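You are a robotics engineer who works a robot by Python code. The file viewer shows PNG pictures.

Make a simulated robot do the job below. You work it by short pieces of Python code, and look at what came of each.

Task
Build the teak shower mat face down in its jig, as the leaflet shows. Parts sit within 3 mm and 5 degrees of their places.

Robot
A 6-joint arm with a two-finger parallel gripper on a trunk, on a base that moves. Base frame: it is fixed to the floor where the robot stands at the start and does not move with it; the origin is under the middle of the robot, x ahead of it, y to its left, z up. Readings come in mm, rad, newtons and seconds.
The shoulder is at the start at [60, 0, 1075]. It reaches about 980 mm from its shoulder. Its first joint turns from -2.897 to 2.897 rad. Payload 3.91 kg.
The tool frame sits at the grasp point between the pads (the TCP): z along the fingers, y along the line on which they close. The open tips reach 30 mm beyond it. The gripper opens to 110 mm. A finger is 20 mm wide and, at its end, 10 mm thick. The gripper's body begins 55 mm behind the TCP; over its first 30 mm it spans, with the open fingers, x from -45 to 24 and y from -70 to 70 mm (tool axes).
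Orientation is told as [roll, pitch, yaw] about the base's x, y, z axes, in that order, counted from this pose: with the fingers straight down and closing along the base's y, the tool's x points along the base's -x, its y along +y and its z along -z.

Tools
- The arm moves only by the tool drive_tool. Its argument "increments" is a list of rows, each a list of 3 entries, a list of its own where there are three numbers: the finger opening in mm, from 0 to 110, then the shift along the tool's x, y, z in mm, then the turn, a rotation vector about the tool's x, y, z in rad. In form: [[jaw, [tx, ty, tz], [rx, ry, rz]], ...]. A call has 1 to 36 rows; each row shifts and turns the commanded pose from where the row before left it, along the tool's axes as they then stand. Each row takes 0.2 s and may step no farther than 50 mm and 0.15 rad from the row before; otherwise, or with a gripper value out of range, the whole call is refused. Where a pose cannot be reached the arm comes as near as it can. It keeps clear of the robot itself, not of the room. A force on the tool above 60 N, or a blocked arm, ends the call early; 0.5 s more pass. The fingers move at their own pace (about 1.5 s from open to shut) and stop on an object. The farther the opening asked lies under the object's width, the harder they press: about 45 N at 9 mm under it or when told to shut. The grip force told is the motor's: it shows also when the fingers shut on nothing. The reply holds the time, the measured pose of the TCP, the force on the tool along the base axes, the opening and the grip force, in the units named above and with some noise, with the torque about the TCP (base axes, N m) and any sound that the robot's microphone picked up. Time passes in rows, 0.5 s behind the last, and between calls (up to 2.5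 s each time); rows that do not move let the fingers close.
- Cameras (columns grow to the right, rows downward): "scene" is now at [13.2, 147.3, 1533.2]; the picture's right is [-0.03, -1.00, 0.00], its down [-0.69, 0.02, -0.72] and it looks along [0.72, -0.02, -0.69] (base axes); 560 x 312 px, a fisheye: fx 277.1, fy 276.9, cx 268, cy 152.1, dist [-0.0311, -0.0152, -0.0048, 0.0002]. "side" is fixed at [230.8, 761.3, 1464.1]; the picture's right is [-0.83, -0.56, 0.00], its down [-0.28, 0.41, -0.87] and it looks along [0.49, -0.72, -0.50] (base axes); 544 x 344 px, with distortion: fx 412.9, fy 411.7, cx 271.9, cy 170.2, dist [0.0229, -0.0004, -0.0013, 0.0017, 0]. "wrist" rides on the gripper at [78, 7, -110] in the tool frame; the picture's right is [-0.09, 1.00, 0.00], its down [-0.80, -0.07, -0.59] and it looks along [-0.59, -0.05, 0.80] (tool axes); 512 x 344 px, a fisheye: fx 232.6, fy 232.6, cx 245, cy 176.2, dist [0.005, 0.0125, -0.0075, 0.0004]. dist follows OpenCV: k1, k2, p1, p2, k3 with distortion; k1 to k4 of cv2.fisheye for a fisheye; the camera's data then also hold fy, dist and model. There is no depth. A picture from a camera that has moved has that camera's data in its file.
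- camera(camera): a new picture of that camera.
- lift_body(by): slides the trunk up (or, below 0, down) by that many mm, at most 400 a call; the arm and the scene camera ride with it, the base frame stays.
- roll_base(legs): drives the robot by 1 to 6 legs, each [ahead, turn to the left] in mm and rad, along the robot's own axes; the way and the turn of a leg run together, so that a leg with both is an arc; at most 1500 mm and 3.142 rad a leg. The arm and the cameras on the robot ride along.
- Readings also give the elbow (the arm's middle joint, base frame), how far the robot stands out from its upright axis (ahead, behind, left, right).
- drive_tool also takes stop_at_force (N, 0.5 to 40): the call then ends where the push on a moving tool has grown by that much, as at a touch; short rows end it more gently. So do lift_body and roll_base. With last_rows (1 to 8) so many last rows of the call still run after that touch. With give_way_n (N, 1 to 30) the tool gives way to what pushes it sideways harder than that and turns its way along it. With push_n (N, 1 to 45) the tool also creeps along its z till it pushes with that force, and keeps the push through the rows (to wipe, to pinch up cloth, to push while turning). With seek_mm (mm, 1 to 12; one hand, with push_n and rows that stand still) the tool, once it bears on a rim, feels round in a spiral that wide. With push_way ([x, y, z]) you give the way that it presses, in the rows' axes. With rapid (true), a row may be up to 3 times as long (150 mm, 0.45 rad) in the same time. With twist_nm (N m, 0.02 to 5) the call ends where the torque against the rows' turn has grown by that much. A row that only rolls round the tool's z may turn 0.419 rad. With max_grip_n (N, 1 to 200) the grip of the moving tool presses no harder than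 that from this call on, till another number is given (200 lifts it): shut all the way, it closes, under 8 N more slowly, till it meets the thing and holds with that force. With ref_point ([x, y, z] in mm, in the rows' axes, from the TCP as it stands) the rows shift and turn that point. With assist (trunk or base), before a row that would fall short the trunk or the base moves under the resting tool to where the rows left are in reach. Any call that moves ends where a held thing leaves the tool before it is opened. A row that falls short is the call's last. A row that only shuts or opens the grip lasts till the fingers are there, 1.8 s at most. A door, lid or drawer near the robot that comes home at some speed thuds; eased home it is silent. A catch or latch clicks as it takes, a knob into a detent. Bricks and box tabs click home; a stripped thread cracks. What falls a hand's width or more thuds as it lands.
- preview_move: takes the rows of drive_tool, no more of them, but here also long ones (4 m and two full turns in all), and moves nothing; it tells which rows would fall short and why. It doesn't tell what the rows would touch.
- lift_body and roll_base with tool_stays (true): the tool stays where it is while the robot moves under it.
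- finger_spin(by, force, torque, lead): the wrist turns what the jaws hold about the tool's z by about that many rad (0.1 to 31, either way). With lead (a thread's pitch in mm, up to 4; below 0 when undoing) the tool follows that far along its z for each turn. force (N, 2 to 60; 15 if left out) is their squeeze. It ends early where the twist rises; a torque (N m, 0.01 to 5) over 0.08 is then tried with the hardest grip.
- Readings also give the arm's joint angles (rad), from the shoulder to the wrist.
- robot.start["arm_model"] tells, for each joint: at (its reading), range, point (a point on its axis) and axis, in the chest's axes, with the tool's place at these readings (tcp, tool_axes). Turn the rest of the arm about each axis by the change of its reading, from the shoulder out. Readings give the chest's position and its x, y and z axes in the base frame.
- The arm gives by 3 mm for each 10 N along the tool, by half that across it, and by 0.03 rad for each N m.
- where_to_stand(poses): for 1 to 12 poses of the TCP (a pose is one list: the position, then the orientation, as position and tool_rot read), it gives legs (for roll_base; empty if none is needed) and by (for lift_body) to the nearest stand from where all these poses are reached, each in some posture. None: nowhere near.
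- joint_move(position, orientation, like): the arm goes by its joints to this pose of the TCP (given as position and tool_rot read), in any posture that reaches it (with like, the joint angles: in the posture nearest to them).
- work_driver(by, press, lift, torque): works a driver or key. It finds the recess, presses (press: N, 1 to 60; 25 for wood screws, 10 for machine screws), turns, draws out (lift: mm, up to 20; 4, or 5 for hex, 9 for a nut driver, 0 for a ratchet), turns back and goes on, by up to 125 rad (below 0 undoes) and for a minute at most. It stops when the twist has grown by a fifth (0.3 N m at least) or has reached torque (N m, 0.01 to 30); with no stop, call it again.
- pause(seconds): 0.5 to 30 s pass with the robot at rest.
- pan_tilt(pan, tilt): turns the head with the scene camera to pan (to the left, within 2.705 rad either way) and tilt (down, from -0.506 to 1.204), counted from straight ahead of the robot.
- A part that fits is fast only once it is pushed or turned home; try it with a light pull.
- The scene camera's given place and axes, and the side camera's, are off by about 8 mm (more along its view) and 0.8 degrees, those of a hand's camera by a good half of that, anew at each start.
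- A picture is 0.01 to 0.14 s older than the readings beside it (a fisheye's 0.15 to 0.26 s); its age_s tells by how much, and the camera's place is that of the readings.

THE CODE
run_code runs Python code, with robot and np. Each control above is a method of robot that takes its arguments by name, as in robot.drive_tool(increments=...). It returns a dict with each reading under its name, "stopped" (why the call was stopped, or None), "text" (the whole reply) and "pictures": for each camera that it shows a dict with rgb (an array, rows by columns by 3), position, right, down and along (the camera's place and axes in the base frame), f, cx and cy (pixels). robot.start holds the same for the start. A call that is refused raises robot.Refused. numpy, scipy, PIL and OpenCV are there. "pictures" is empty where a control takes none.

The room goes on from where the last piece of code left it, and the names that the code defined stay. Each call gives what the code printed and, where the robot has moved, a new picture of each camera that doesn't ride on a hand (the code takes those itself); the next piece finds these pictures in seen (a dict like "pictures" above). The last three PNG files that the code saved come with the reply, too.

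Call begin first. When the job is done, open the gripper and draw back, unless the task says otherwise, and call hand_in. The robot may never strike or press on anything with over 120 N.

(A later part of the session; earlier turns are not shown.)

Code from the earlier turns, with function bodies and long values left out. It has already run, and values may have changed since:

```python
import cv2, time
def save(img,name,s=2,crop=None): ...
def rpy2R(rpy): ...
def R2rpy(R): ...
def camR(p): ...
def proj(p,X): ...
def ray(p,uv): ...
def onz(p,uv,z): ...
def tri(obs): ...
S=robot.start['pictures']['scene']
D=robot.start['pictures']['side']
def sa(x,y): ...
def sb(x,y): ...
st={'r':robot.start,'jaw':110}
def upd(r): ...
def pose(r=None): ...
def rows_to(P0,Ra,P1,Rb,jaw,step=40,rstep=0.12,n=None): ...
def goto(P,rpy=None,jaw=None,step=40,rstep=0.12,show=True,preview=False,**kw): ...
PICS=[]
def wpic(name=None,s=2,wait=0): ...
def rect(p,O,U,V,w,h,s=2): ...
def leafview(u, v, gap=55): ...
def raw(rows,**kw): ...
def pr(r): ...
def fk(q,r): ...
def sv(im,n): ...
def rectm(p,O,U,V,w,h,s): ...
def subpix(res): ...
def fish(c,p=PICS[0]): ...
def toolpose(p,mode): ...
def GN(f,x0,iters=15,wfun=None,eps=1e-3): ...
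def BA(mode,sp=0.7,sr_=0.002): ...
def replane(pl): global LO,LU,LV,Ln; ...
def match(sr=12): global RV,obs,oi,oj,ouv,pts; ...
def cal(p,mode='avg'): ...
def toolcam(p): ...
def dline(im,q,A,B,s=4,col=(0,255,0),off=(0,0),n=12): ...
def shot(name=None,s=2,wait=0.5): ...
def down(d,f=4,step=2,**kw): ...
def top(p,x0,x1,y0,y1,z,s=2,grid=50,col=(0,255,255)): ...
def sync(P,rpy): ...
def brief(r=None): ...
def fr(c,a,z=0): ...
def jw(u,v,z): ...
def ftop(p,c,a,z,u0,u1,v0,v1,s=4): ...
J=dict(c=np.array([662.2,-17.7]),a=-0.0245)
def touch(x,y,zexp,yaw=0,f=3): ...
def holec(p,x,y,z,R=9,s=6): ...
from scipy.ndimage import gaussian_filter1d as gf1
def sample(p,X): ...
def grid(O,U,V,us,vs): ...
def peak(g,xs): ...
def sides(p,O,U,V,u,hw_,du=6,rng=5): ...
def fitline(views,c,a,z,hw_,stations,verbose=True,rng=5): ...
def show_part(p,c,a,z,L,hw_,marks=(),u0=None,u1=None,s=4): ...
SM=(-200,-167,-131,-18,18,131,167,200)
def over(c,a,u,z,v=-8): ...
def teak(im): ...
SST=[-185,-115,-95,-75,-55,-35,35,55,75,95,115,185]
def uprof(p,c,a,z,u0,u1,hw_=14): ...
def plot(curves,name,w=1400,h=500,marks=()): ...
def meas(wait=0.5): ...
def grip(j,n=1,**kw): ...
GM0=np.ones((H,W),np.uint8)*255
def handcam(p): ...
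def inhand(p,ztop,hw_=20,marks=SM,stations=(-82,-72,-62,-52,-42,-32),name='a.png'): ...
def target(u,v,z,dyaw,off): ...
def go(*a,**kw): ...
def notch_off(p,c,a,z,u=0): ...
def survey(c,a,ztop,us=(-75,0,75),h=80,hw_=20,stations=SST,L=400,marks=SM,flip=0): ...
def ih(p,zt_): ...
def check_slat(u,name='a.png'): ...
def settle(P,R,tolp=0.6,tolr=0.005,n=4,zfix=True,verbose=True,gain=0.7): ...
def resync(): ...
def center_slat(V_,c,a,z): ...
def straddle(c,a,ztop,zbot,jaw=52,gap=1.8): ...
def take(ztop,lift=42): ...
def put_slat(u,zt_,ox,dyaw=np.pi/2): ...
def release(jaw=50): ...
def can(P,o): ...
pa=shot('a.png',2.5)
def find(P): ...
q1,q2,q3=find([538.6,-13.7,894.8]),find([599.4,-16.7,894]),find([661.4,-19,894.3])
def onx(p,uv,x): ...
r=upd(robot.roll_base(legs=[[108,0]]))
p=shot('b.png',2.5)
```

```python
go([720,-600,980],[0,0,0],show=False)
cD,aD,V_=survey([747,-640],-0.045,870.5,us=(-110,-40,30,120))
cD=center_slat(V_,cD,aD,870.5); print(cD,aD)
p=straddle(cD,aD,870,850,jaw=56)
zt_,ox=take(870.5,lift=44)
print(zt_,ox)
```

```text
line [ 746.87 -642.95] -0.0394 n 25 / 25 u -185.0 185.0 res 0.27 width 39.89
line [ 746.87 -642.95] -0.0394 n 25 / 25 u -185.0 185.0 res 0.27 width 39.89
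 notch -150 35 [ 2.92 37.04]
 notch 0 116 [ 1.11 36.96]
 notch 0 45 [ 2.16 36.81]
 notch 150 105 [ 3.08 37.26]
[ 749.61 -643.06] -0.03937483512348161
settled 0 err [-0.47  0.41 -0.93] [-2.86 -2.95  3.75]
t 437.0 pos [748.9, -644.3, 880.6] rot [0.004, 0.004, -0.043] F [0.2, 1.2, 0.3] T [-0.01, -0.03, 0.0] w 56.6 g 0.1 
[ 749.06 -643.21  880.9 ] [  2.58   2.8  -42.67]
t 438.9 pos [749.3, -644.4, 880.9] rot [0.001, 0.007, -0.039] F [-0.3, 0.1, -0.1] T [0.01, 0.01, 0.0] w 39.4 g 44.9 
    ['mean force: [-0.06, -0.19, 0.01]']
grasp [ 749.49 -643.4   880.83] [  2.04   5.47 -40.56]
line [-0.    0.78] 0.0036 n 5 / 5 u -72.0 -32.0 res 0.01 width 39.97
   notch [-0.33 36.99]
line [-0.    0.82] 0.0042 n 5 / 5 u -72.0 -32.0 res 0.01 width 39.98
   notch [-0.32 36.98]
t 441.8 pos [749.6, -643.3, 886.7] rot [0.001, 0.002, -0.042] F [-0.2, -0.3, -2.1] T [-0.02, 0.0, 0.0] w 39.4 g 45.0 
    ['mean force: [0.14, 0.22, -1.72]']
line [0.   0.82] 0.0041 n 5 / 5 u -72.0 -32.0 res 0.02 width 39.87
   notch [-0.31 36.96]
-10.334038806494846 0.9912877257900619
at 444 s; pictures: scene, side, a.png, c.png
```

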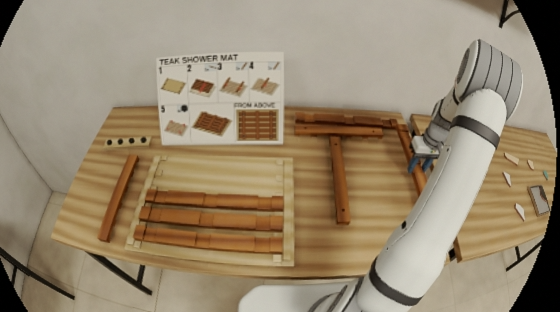

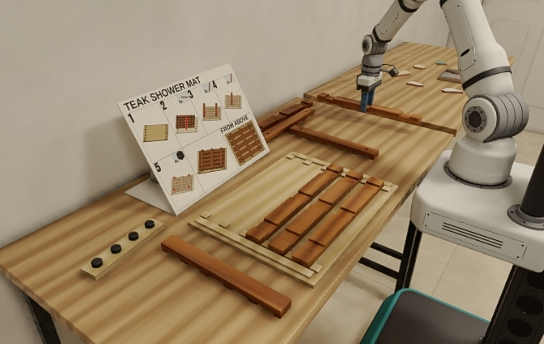

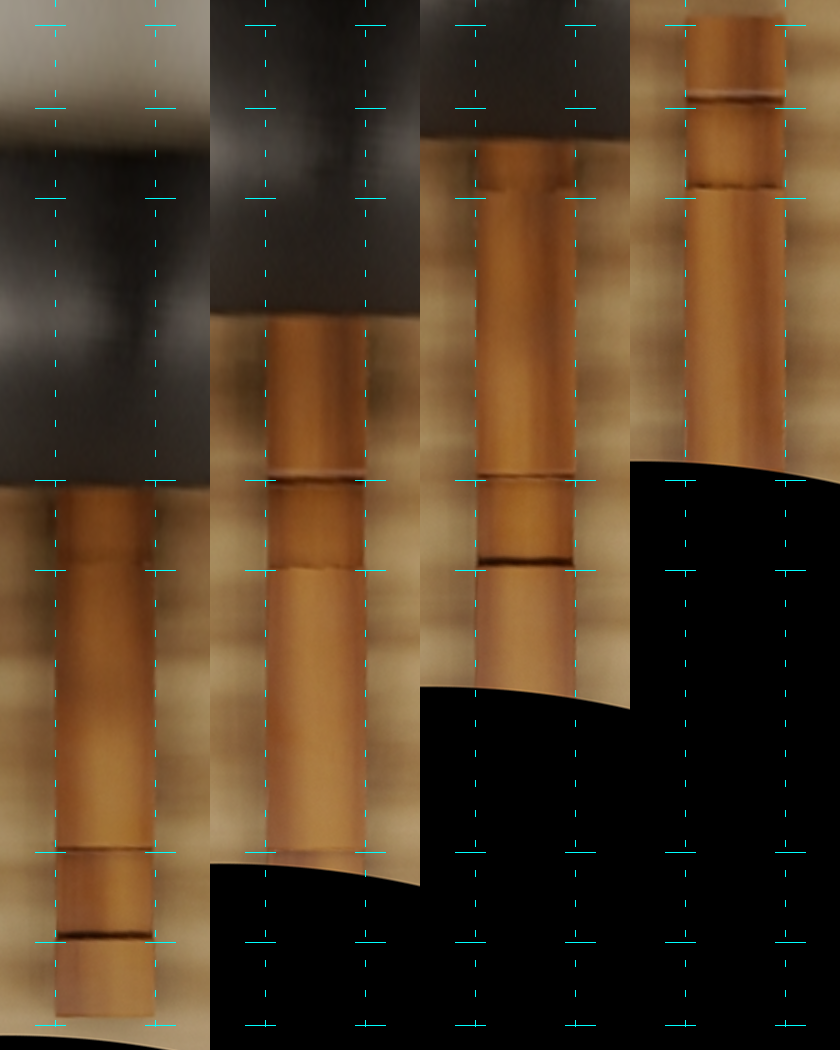

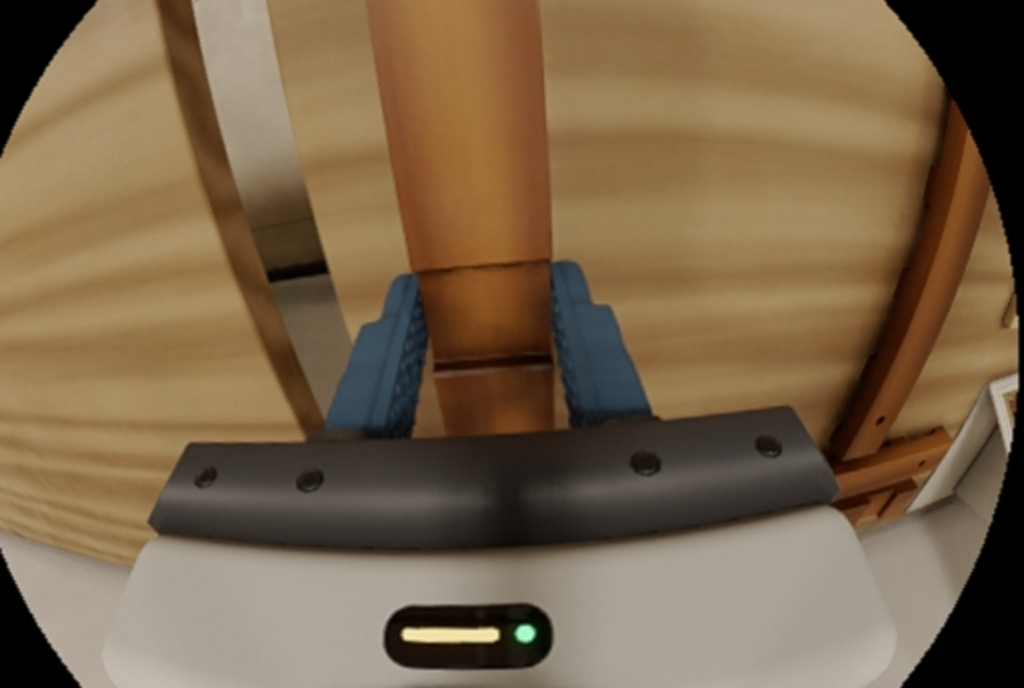

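```python
go([710,-470,927],step=10,show=False)
go([715,-380,927],[0,0,J['a']+np.pi/2],step=10,rstep=0.04,show=False)
dz=put_slat(62,zt_,0.4); print(dz)
```

```text
settled 1 err [0.23 1.14 0.  ] [-3.76 -2.44 -2.22]
settled 1 err [-0.1  -0.25 -0.14] [-3.79 -2.78 -1.35]
line [0.   0.95] 0.0056 n 5 / 5 u -72.0 -32.0 res 0.03 width 39.67
   notch [ 0.7 39.2]
t 472.9 pos [724.3, -20.9, 893.3] rot [0.001, 0.0, 1.544] F [0.7, 0.7, -1.2] T [-0.03, 0.04, 0.0] w 39.4 g 45.4 STOP: stopped in row 14: the force on the tool changed by as much as was asked; the commanded pose now lies on the row's line, as far along as the tool got
t 473.4 pos [724.4, -20.9, 893.3] rot [0.001, 0.0, 1.544] F [0.9, -0.5, -2.2] T [0.02, 0.0, 0.03] w 39.4 g 45.2 
    ['mean force: [-0.31, -0.25, -1.88]']
at [724.84 -21.1  893.35] [   1.68    1.18 1544.18] want [724.17 -19.62] 893.0340388064949
0.3135075307225179
at 473 s; pictures: scene, side, c.png
```

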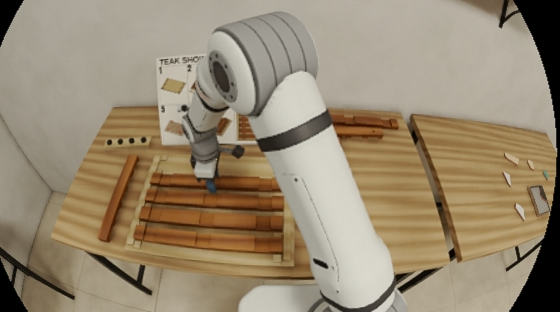

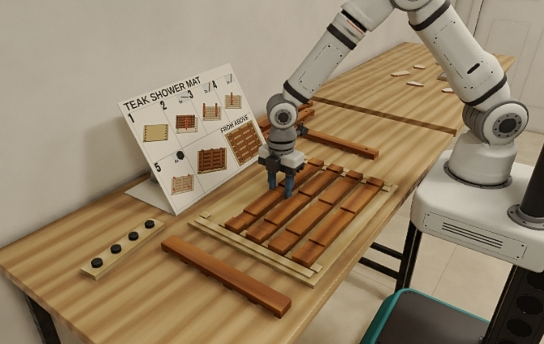

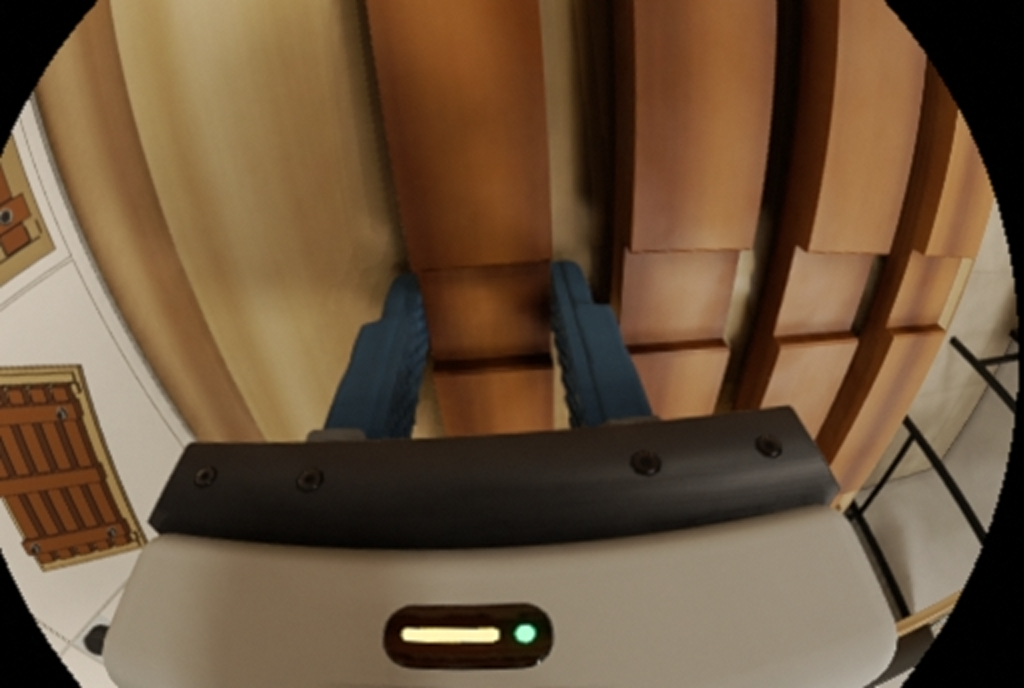

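```python
def notches(p,v0=0,z=882.5,us=(-124,-62,0,62,124),flip=1):
    o={}
    for u in us:
        c=jw(u,v0,0)[:2]; a=J['a']+flip*np.pi/2; q=dict(p); q['mask']=GM0
        n=notch_off(q,c,a,z,0); o[u]=(round(float(n[0]*flip),2),round(float(n[1]),1))
    return o
p=shot(); print(notches(p,us=(-62,0,62)))
def jview(p,z,u0,u1,v0,v1,s=5,ul=(),vl=()):
    im=ftop(p,J['c'],J['a'],z,u0,u1,v0,v1,s)
    for v in vl:
        x=int(round((v1-v)*s))
        for y in range(0,im.shape[0],24): cv2.line(im,(x,y),(x,y+5),(0,255,255),1)
    for u in ul:
        y=int(round((u1-u)*s))
        for x in range(0,im.shape[1],24): cv2.line(im,(x,y),(x+5,y),(0,255,255),1)
    return im
sv(jview(p,882.5,-95,95,-45,45,6,vl=(-19,19)),'a.png')
```

```text
{-62: (-1.8, 37.2), 0: (-3.01, 37.2), 62: (-0.78, 39.3)}
at 474 s; pictures: scene, side, a.png
```

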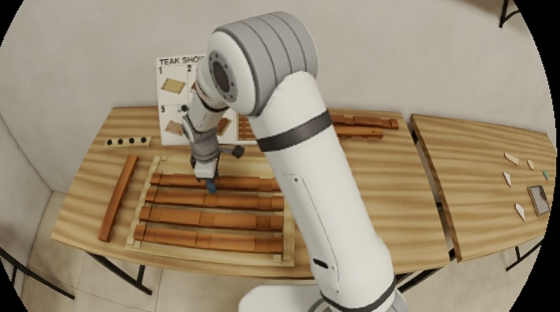

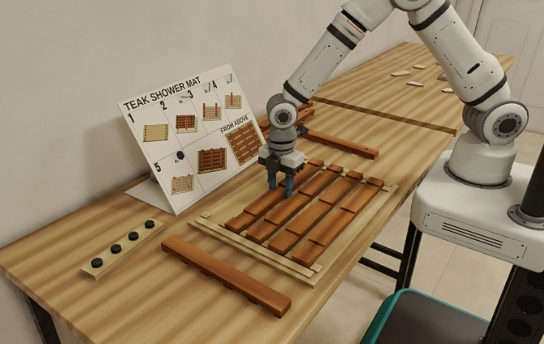

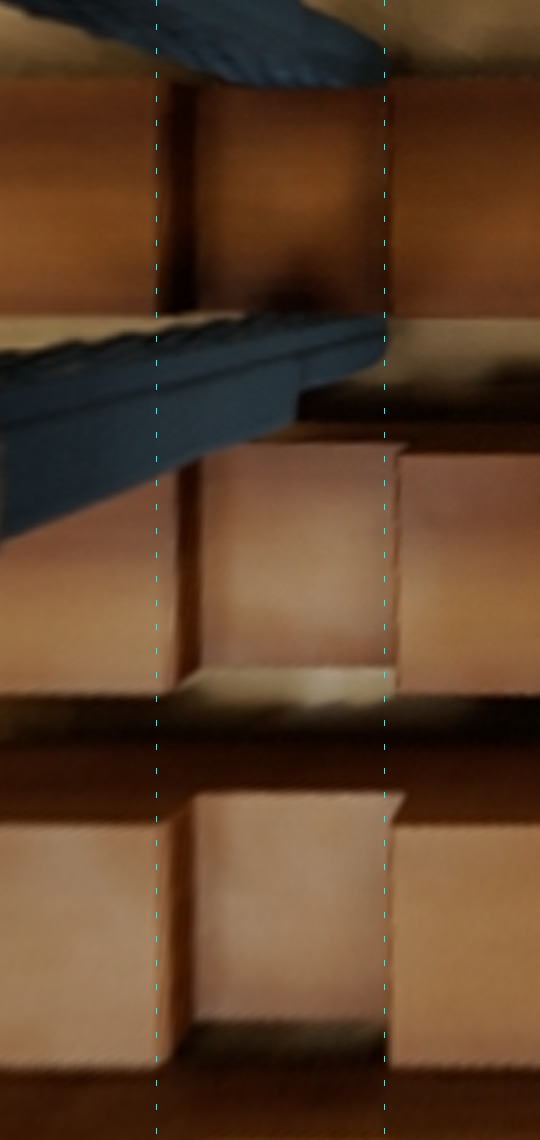

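```python
release()
go([730,-100,990],jaw=56,show=False)
go([800,-450,980],[0,0,0],show=False); resync()
aE=-np.pi/2-0.04
go([930,-470,960],[0,0,aE],show=False); print(st['r']['joint angles'])
can([1016,-470,930],[0,0,aE]); can([1016,-470,881],[0,0,aE]);can([1016,-410,930],[0,0,aE]);can([1012,-520,930],[0,0,aE])
p=shot('a.png',2.5)
sv(top(p,880,1160,-700,-380,850,3,20),'b.png')
```

```text
t 474.4 pos [724.5, -21.0, 893.2] rot [0.001, 0.0, 1.544] F [-1.2, -3.0, 3.5] T [-0.2, 0.02, -0.03] w 39.4 g 45.2 
t 475.8 pos [724.8, -20.9, 893.0] rot [0.001, 0.0, 1.544] F [-0.7, -0.4, -0.4] T [-0.02, -0.02, 0.0] w 50.3 g 0.1 
    ['mean force: [-0.21, 0.1, -0.11]']
[0.215, 0.759, 0.0, 1.4, -0.002, 0.984, 1.401]
[1016, -470, 930] every row is in reach
[1016, -470, 881] every row is in reach
[1016, -410, 930] every row is in reach
[1012, -520, 930] every row is in reach
at 486 s; pictures: scene, side, a.png, b.png
```

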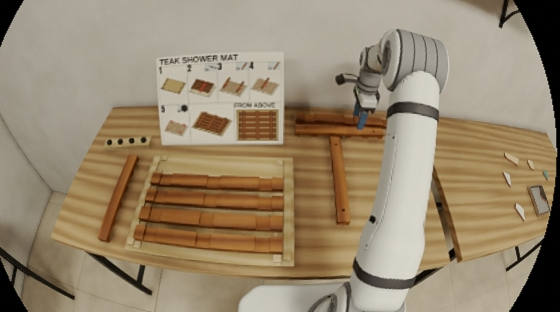

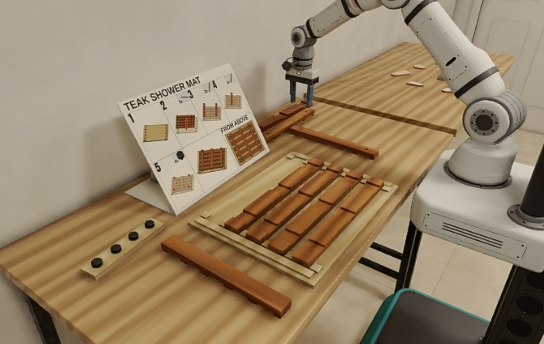

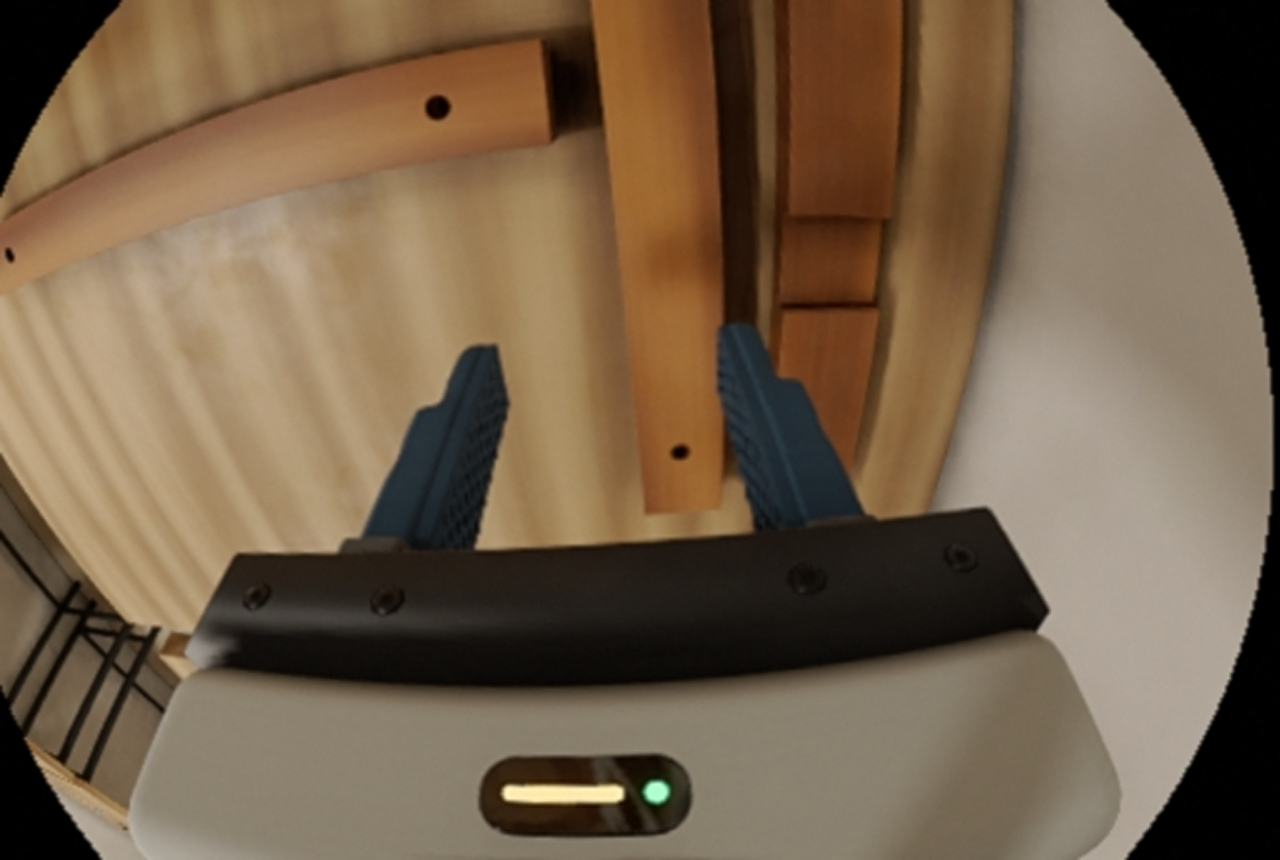

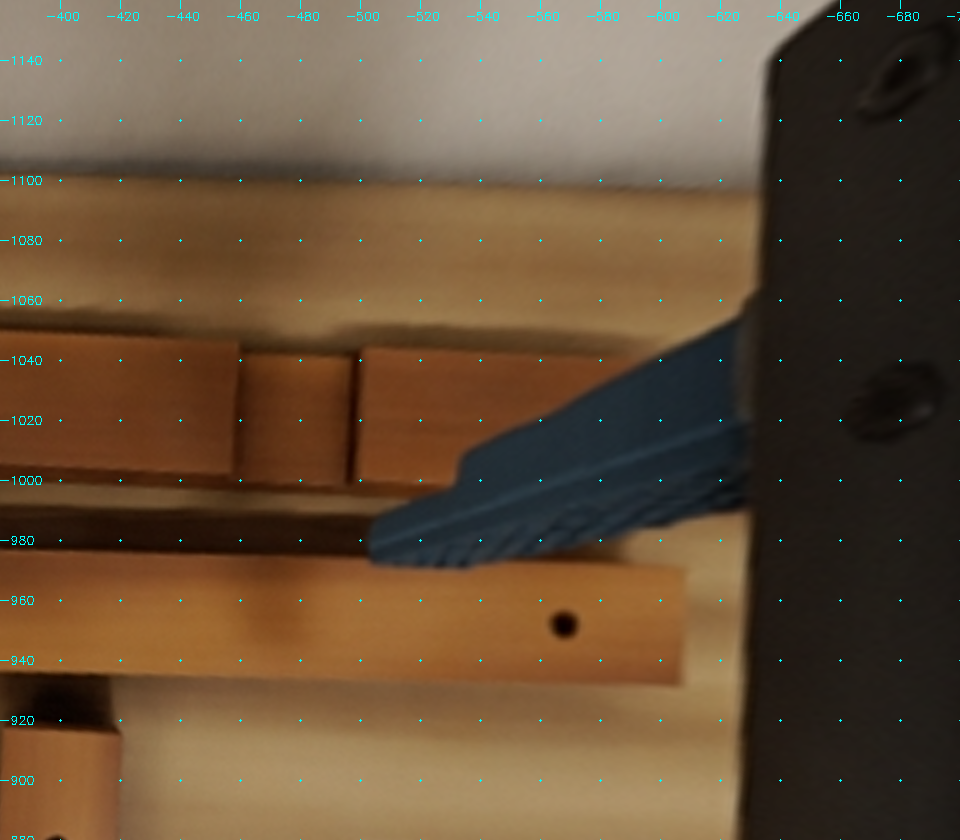

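```python
go([990,-470,935],jaw=52,show=False)
r=go([1010,-470,935],step=3,stop_at_force=4); assert not r['stopped']
V_=[]
cE=np.array([1016,-470.])
for u in(-60,0,50):
    r=go(over(cE,aE,u,935,v=-4),step=5,stop_at_force=5,show=False); assert not r['stopped']
    p=shot(); p['mask']=GM0.copy(); cv2.fillPoly(p['mask'],[np.array([(140,225),(185,132),(208,132),(208,225)]),np.array([(283,125),(306,125),(355,225),(283,225)])],0); V_.append(p)
cE,aE=fitline(V_,cE,aE,870.5,20,SST)
cE=center_slat(V_,cE,aE,870.5); print(cE,aE)
sv(np.hstack([show_part(p,cE,aE,870.5,400,20,SM,s=2.5) for p in V_]),'a.png')
```

```text
t 488.7 pos [1009.6, -469.5, 934.4] rot [-0.001, -0.001, -1.608] F [0.2, 0.5, -0.4] T [0.0, 0.0, -0.01] w 52.5 g 0.0 
line [1015.73 -469.99] -1.6196 n 17 / 17 u -115.0 115.0 res 0.34 width 40.06
 notch 0 76 [ 0.61 36.99]
 notch 0 25 [ 1.31 37.11]
[1015.68 -471.15] -1.6195601450567918
at 499 s; pictures: scene, side, a.png
```

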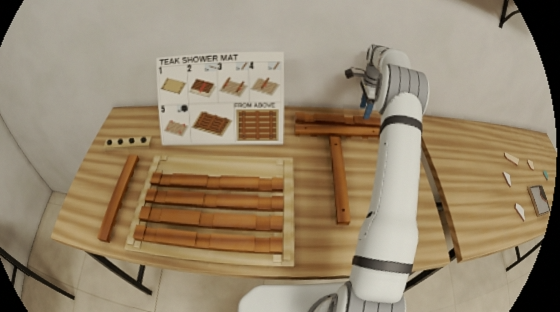

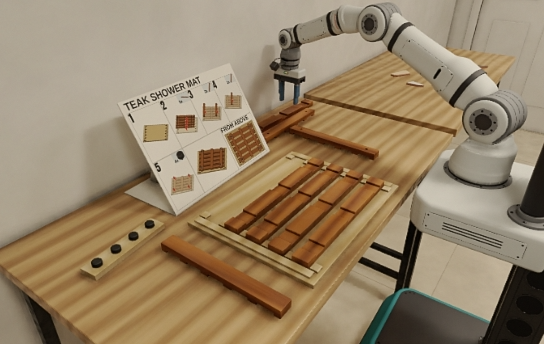

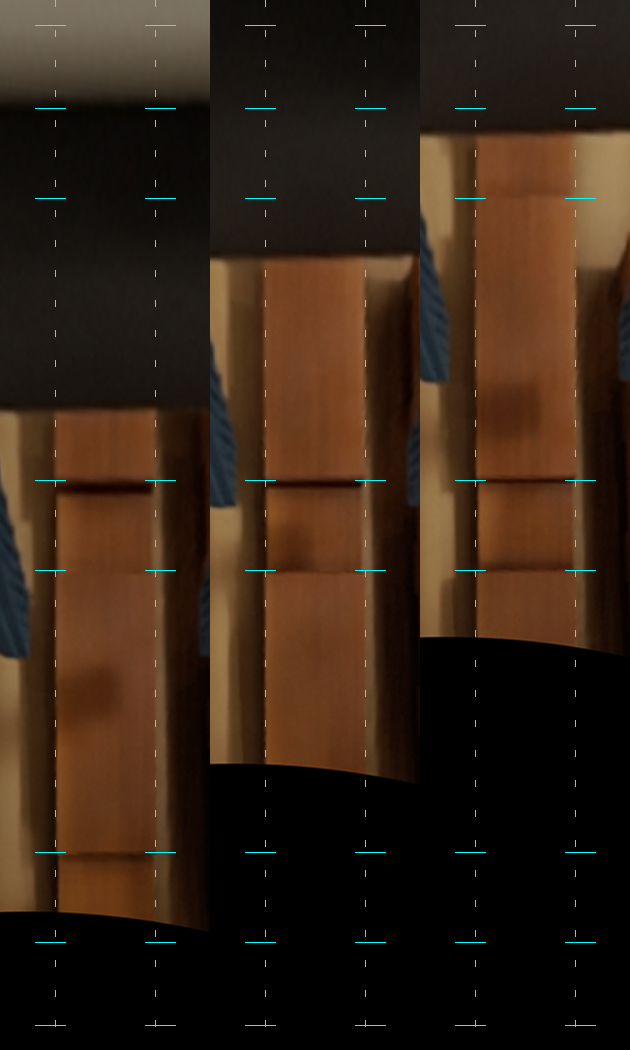

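```python
go([*cE,930],[0,0,aE],step=5,stop_at_force=5,show=False)
p=straddle(cE,aE,870,850,jaw=52)
assert abs(p['P'][2]-881.8)<1.6
zt_,ox=take(870.5,lift=45)
print(zt_,ox)
```

```text
settled 1 err [-0.36 -0.02 -0.25] [ 1.54 -0.76 -0.83]
t 506.5 pos [1015.9, -470.8, 880.9] rot [0.0, -0.002, -1.618] F [0.8, 0.8, 0.9] T [0.0, 0.06, 0.0] w 52.5 g 0.1 
[1016.12 -470.52  881.11] [    0.13    -1.89 -1618.19]
t 508.8 pos [1014.8, -471.8, 880.1] rot [-0.002, -0.002, -1.618] F [-1.6, -0.4, 0.2] T [-0.02, 0.03, 0.03] w 39.5 g 44.9 
    ['mean force: [-0.27, 0.03, 0.16]']
grasp [1015.74 -471.32  880.5 ] [   -1.51    -2.33 -1618.3 ]
line [0.   0.81] 0.0023 n 5 / 5 u -72.0 -32.0 res 0.02 width 39.91
   notch [-1.32 36.67]
line [0.   0.71] 0.0016 n 5 / 5 u -72.0 -32.0 res 0.03 width 39.87
   notch [-1.31 36.66]
t 511.2 pos [1016.3, -471.8, 887.4] rot [-0.003, -0.002, -1.618] F [-0.1, -0.5, -1.8] T [-0.04, -0.04, 0.01] w 39.5 g 44.4 
    ['mean force: [-0.19, -0.03, -1.82]']
line [-0.    0.51] 0.0013 n 5 / 5 u -72.0 -32.0 res 0.01 width 40.11
   notch [-1.33 36.6 ]
-9.999859862209178 -0.03457097547033672
at 513 s; pictures: scene, side, c.png
```

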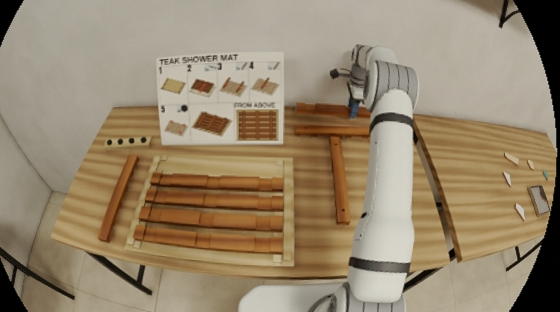

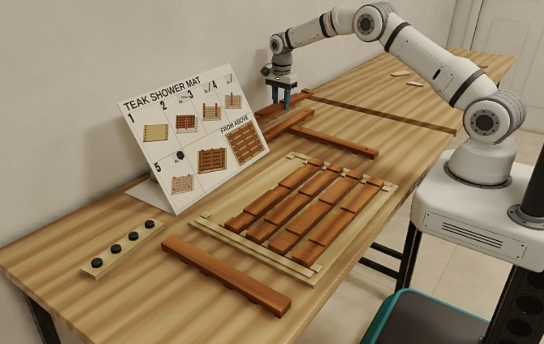

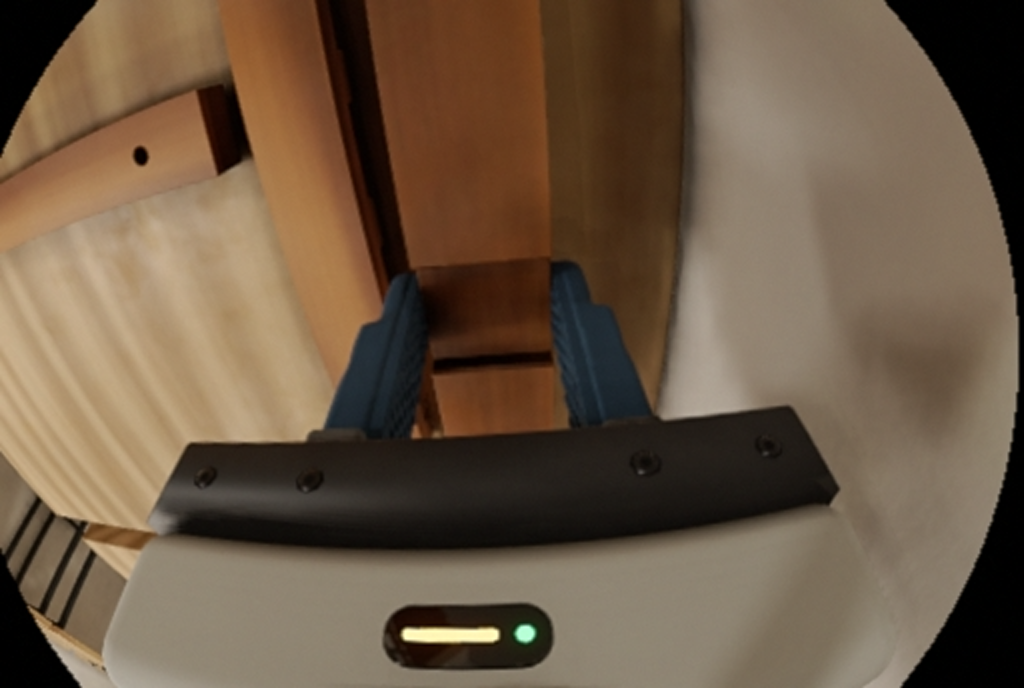

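```python
go([790,-485,927],[0,0,J['a']-np.pi/2],step=10,show=False)
dz=put_slat(124,zt_,-0.4,-np.pi/2); print(dz)
p=shot(); print(notches(p,us=(0,62,124),flip=-1))
sv(jview(p,882.5,-35,155,-45,45,6,vl=(-19,19)),'a.png')
```

```text
settled 1 err [-1.02 -0.32  0.  ] [ 2.34 -0.34 -4.77]
settled 4 err [ 0.48  0.08 -0.26] [3.92 0.48 4.24]
line [0.   0.75] 0.0036 n 5 / 5 u -72.0 -32.0 res 0.02 width 40.11
   notch [-1.31 36.92]
t 540.0 pos [784.6, -21.5, 892.9] rot [-0.001, -0.001, -1.598] F [0.3, 0.1, -1.3] T [-0.01, -0.01, 0.02] w 39.5 g 44.7 STOP: stopped in row 14: the force on the tool changed by as much as was asked; the commanded pose now lies on the row's line, as far along as the tool got
t 540.5 pos [784.8, -21.6, 892.9] rot [0.0, -0.001, -1.598] F [0.0, -0.6, -0.2] T [0.06, -0.02, 0.05] w 39.5 g 45.1 
    ['mean force: [0.55, -0.17, -1.79]']
at [784.85 -21.84 892.75] [   -0.01    -1.15 -1599.18] want [786.15 -21.14] 892.6998598622092
0.04695641489740865
{0: (-0.59, 36.9), 62: (0.54, 36.8), 124: (0.13, 37.0)}
at 541 s; pictures: scene, side, c.png, a.png
```

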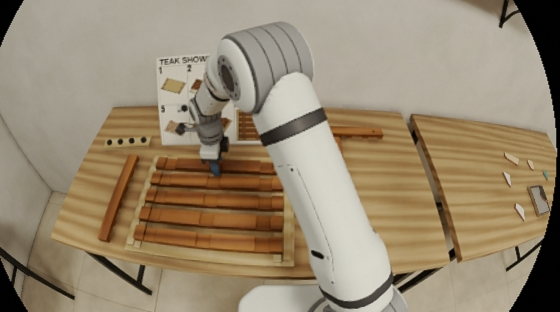

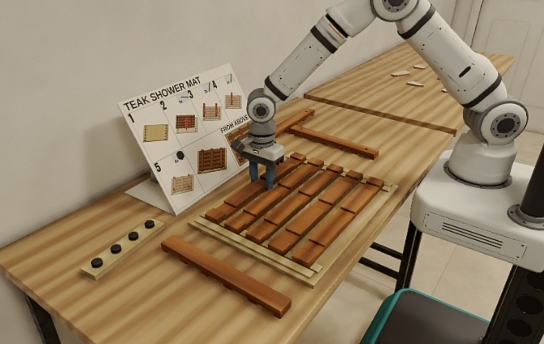

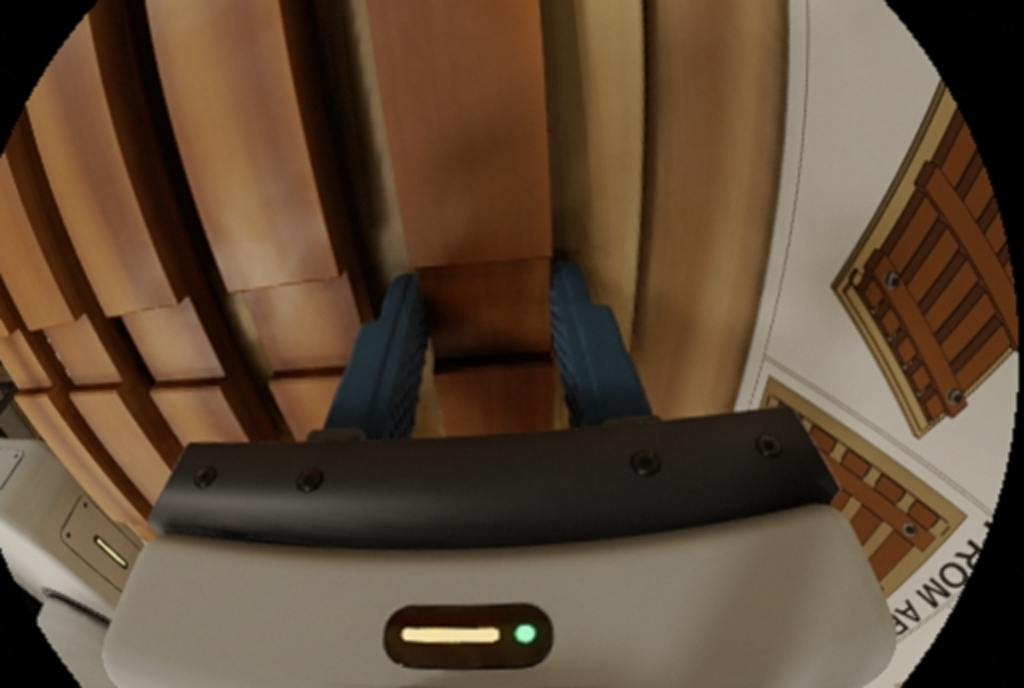

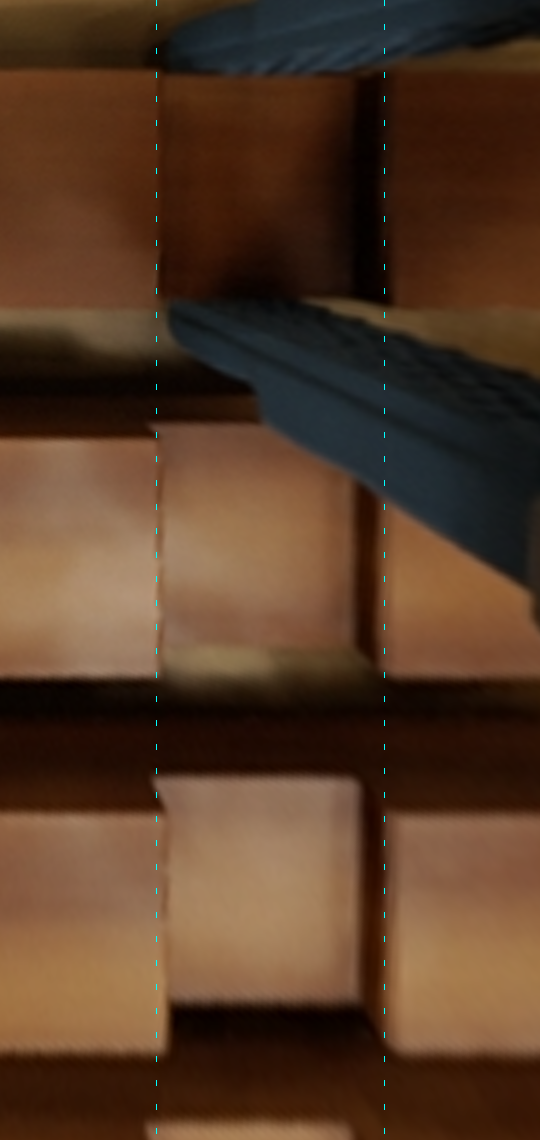

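```python
release()
go([760,-30,990],jaw=110,show=False)
go([700,-100,1000],[0,0,J['a']],show=False); resync()
def row_survey(v,us=(-50,40,130),z=990):
    V_=[]
    for u in us:
        go(jw(u,v-8,z),[0,0,J['a']],jaw=110,show=False); V_.append(shot())
    return V_
def row_eval(V_,v):
    for p in V_:
        o={}
        for u in(-124,-62,0,62,124):
            c=jw(u,v,0)[:2]; a=J['a']+np.pi/2
            us,im,m=uprof(p,c,a,882.5,-26,26)
            if m.all() and abs((jw(u,v,0)-p['position'])[0])<200: o[u]=tuple(np.round(notch_off(p,c,a,882.5,0),1).tolist())
        print(v,o)
RS={v:row_survey(v) for v in(0,150)}
for v in RS: row_eval(RS[v],v)
sv(np.hstack([jview(p,882.5,-160,160,v-32,v+32,4,vl=(v-19,v+19),ul=[k*62+d for k in range(-2,3) for d in(-20,20)]) for v in RS for p in RS[v]]),'a.png')
```

```text
t 541.7 pos [784.6, -21.5, 892.8] rot [0.0, -0.001, -1.598] F [0.1, -0.3, 4.1] T [-0.27, 0.03, 0.02] w 39.5 g 45.2 
t 542.9 pos [784.8, -21.5, 892.6] rot [-0.001, -0.001, -1.598] F [-1.0, 0.4, -0.6] T [-0.03, -0.03, 0.02] w 50.5 g 0.0 
    ['mean force: [0.22, 0.15, -0.42]']
0 {-124: (0.5, 38.2), -62: (-0.1, 37.1), 0: (-0.4, 38.5), 62: (0.4, 36.6)}
0 {0: (-0.7, 38.7), 62: (0.3, 38.4), 124: (1.0, 37.6)}
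0 {62: (1.1, 38.1), 124: (0.7, 36.7)}
150 {-124: (1.1, 38.1), -62: (1.1, 37.8), 0: (-0.6, 36.5), 62: (0.8, 38.3)}
150 {0: (-0.8, 37.5), 62: (0.2, 37.7), 124: (-0.6, 37.1)}
150 {62: (0.6, 38.3), 124: (0.1, 38.2)}
at 562 s; pictures: scene, side, a.png
```

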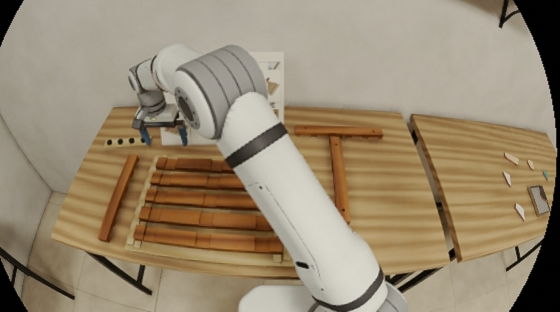

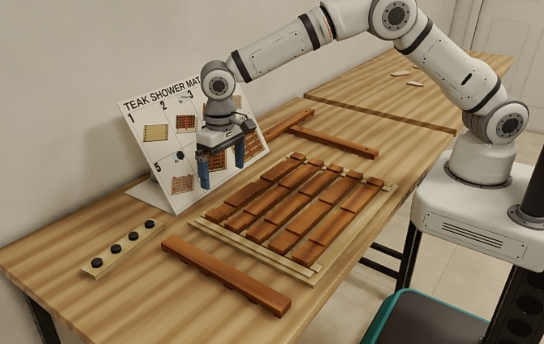

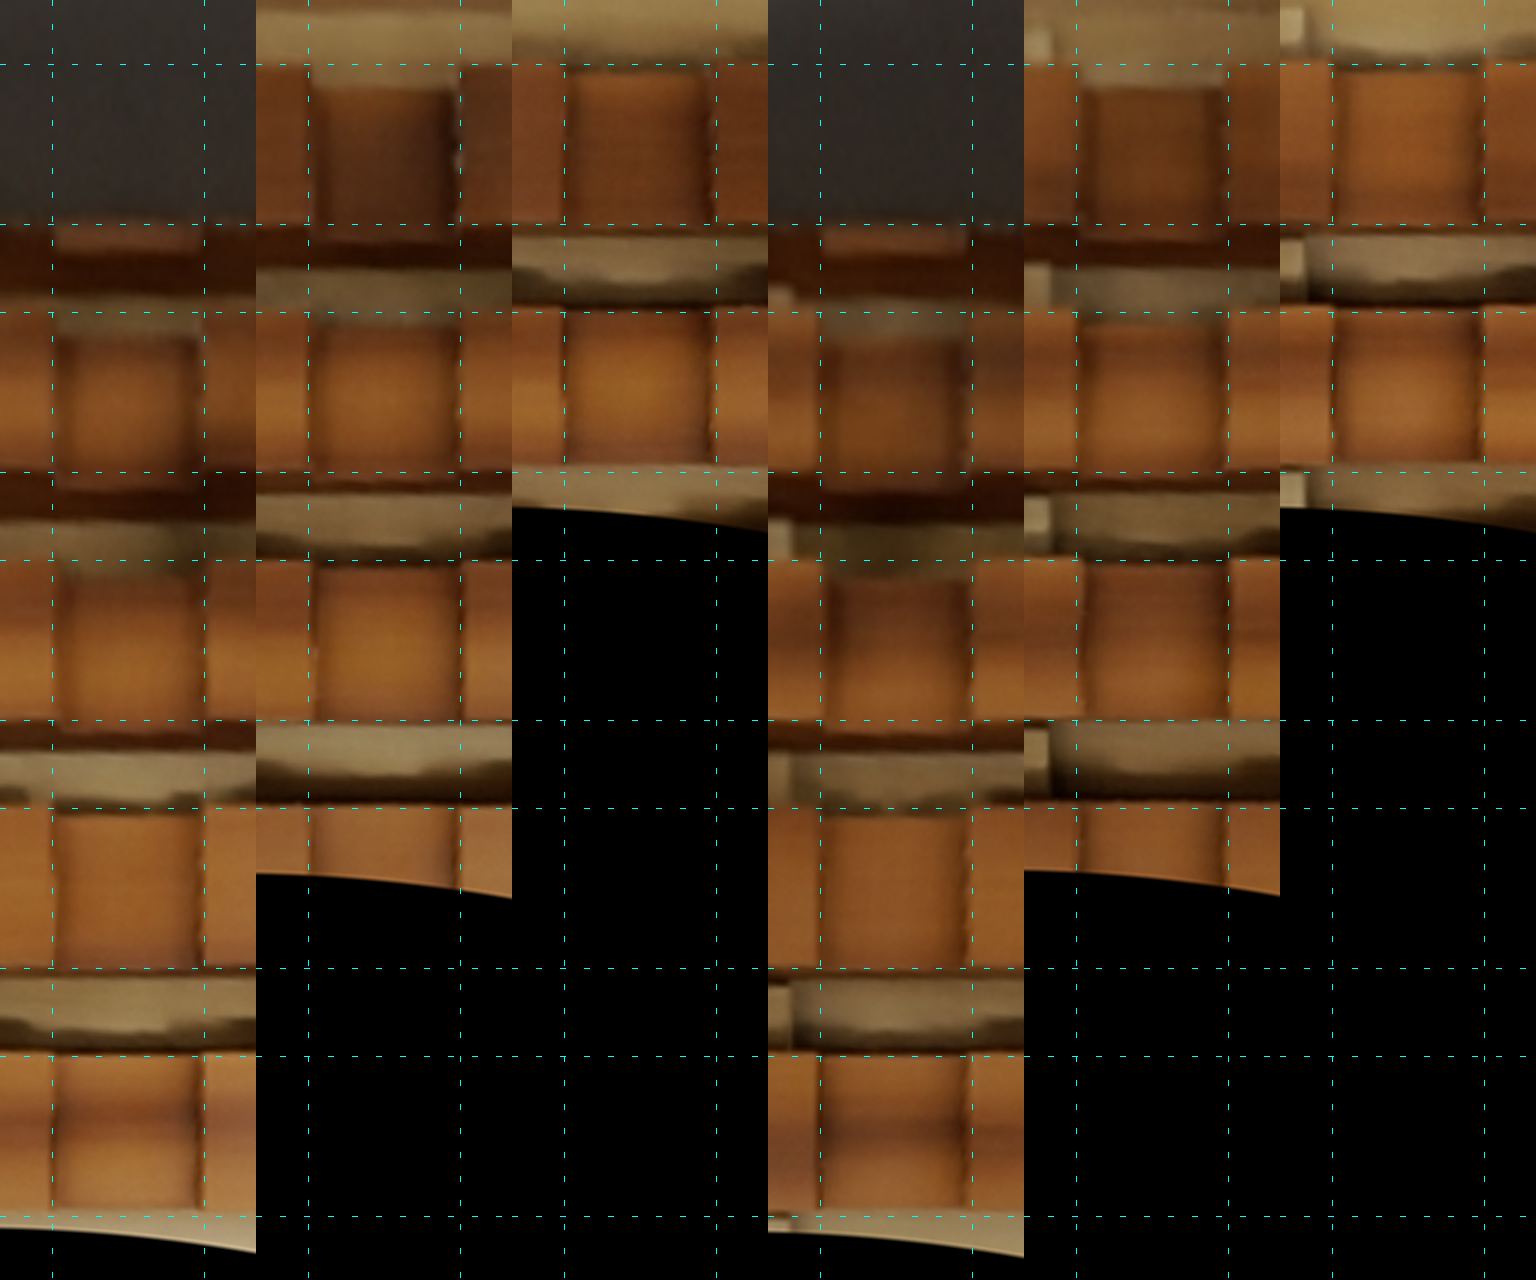

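```python
go(jw(0,-1,990),[0,0,J['a']+np.pi/2],jaw=50,show=False)
p=straddle(jw(0,-1,0)[:2],J['a']+np.pi/2,882,862.2,jaw=50,gap=3.5)
def edges_near(p,flip=1,us=(-62,0,62)):
    o={}
    for u in us:
        q=dict(p); q['mask']=GM0
        c=jw(u,0,0)[:2]; a=J['a']+flip*np.pi/2
        xs,im,m=uprof(q,c,a,882.5,-26,26,hw_=10); g=np.gradient(gf1(im[:,0],1.5)); lo=(xs<-15)&(xs>-24)
        o[u]=round(float(peak(-g[lo],xs[lo])),2)
    return o
print(edges_near(p))
grip(0,2); p=shot(); print(edges_near(p),p['P'])
O,U,V=fr(J['c'],J['a'])
for i in range(4):
    e=edges_near(p); d=(e[-62]+e[62])/2-e[0]
    if abs(d)<0.45: break
    go(st['cmd'][0]+V*np.clip(d,-1,1),step=0.5,show=False); p=shot(); print(edges_near(p),p['P']); brief()
sv(jview(p,882.5,-95,95,-45,45,6,vl=(-19,19)),'a.png')
```

```text
settled 2 err [0.15 0.53 0.03] [-0.83  0.28  2.24]
t 571.3 pos [663.0, -17.2, 894.4] rot [0.0, 0.001, 1.543] F [-0.4, 1.0, 0.5] T [0.03, -0.01, -0.01] w 50.4 g 0.1 
[662.64 -17.65 895.41] [   0.3    -0.67 1543.68]
{-62: -18.55, 0: -19.71, 62: -18.39}
t 573.0 pos [662.7, -18.0, 896.2] rot [0.0, 0.001, 1.543] F [-1.0, 0.1, 1.6] T [0.02, -0.02, 0.02] w 39.4 g 44.8 
    ['mean force: [-0.44, 0.34, 0.44]']
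{-62: -19.53, 0: -20.67, 62: -19.33} [662.78 -18.38 895.9 ]
{-62: -19.59, 0: -20.65, 62: -19.3} [662.81 -18.38 895.9 ]
t 574.7 pos [662.7, -18.0, 896.2] rot [0.0, 0.001, 1.545] F [0.2, -0.2, 1.8] T [-0.18, 0.01, -0.05] w 39.4 g 44.1 
    ['mean force: [-0.47, -0.14, 0.35]']
{-62: -18.76, 0: -18.91, 62: -18.66} [662.9  -16.72 896.06]
t 575.9 pos [663.1, -16.5, 896.1] rot [0.0, 0.001, 1.545] F [0.7, -1.4, 1.1] T [-0.16, -0.01, -0.01] w 39.4 g 45.0 
    ['mean force: [-0.15, -0.27, 0.7]']
at 576 s; pictures: scene, side, c.png, a.png
```

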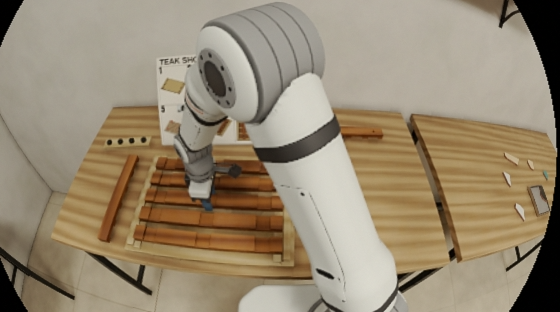

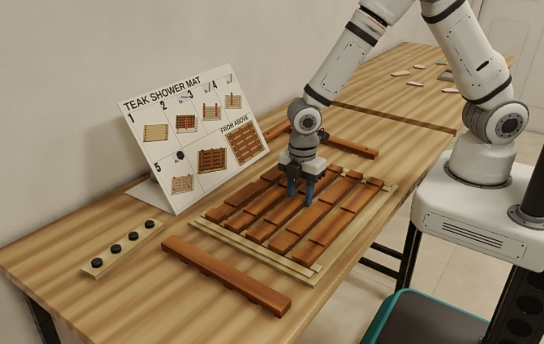

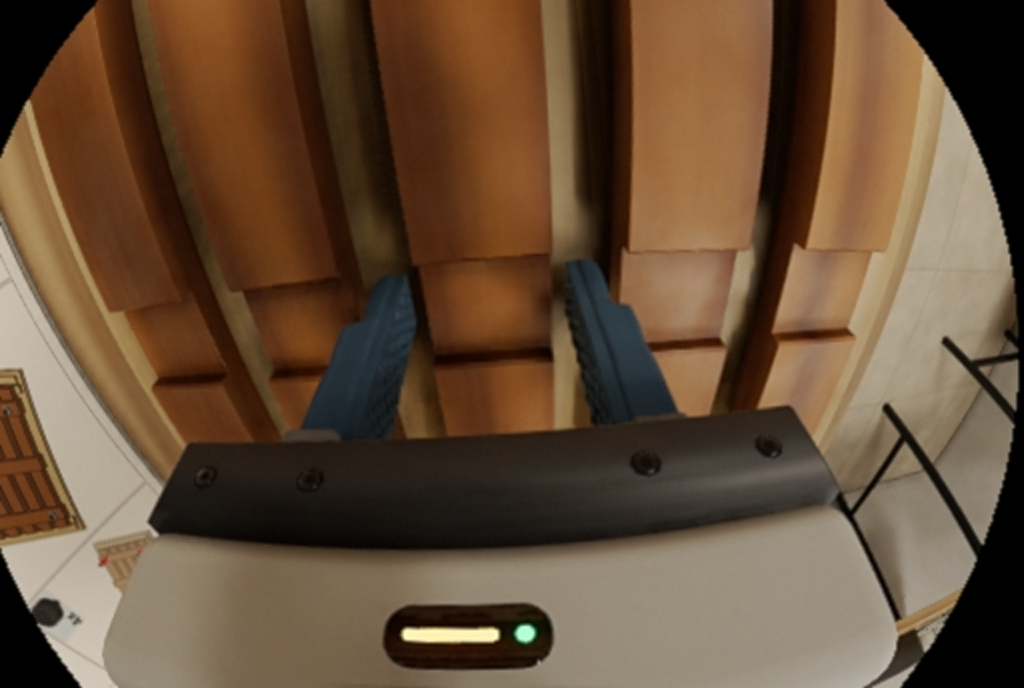

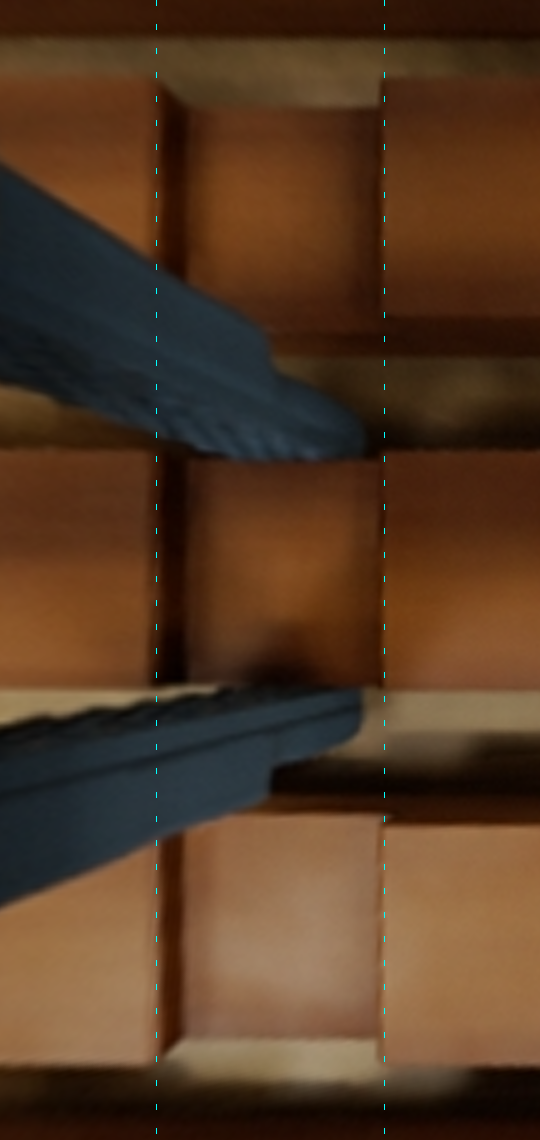

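```python
grip(50,2); go(st['cmd'][0]+[0,0,35],step=7,show=False)
go([680,-60,990],jaw=110,show=False)
go([760,-500,970],[0,0,np.pi/2-0.06],show=False); resync()
go([757,-480,910],[0,-0.5,np.pi/2-0.06],step=15,show=False)
p=shot('b.png',2.5); print(st['r']['joint angles'])
cR1=np.array([760.6,-390.0]); aR1=np.arctan2(-397+383,885-636)
O,U,V=fr(cR1,aR1,0)
im=rect(p,O-17.3*V-170*U+[0,0,880],U,[0,0,-1],340,40,4.5).copy()
for z in(850,855,857,871.5): 
    y=int((880-z)*4.5)
    for x in range(0,im.shape[1],40): cv2.line(im,(x,y),(x+6,y),(0,255,255),1)
for k in range(-2,3):
    for d in(-20.5,20.5):
        x=int((170+k*62+d)*4.5); cv2.line(im,(x,150),(x,175),(0,255,255),1)
sv(np.vstack([cv2.resize(im[:,:765],None,fx=2,fy=2),cv2.resize(im[:,765:],None,fx=2,fy=2)]),'a.png')
```

```text
t 576.7 pos [663.3, -16.4, 895.9] rot [0.0, 0.001, 1.545] F [0.5, 0.4, 0.1] T [0.0, 0.02, 0.0] w 50.4 g 0.1 
    ['mean force: [-0.21, 0.25, -0.09]']
[0.508, 0.625, 0.0, 1.934, 0.59, 0.904, -2.461]
at 585 s; pictures: scene, side, b.png, a.png
```

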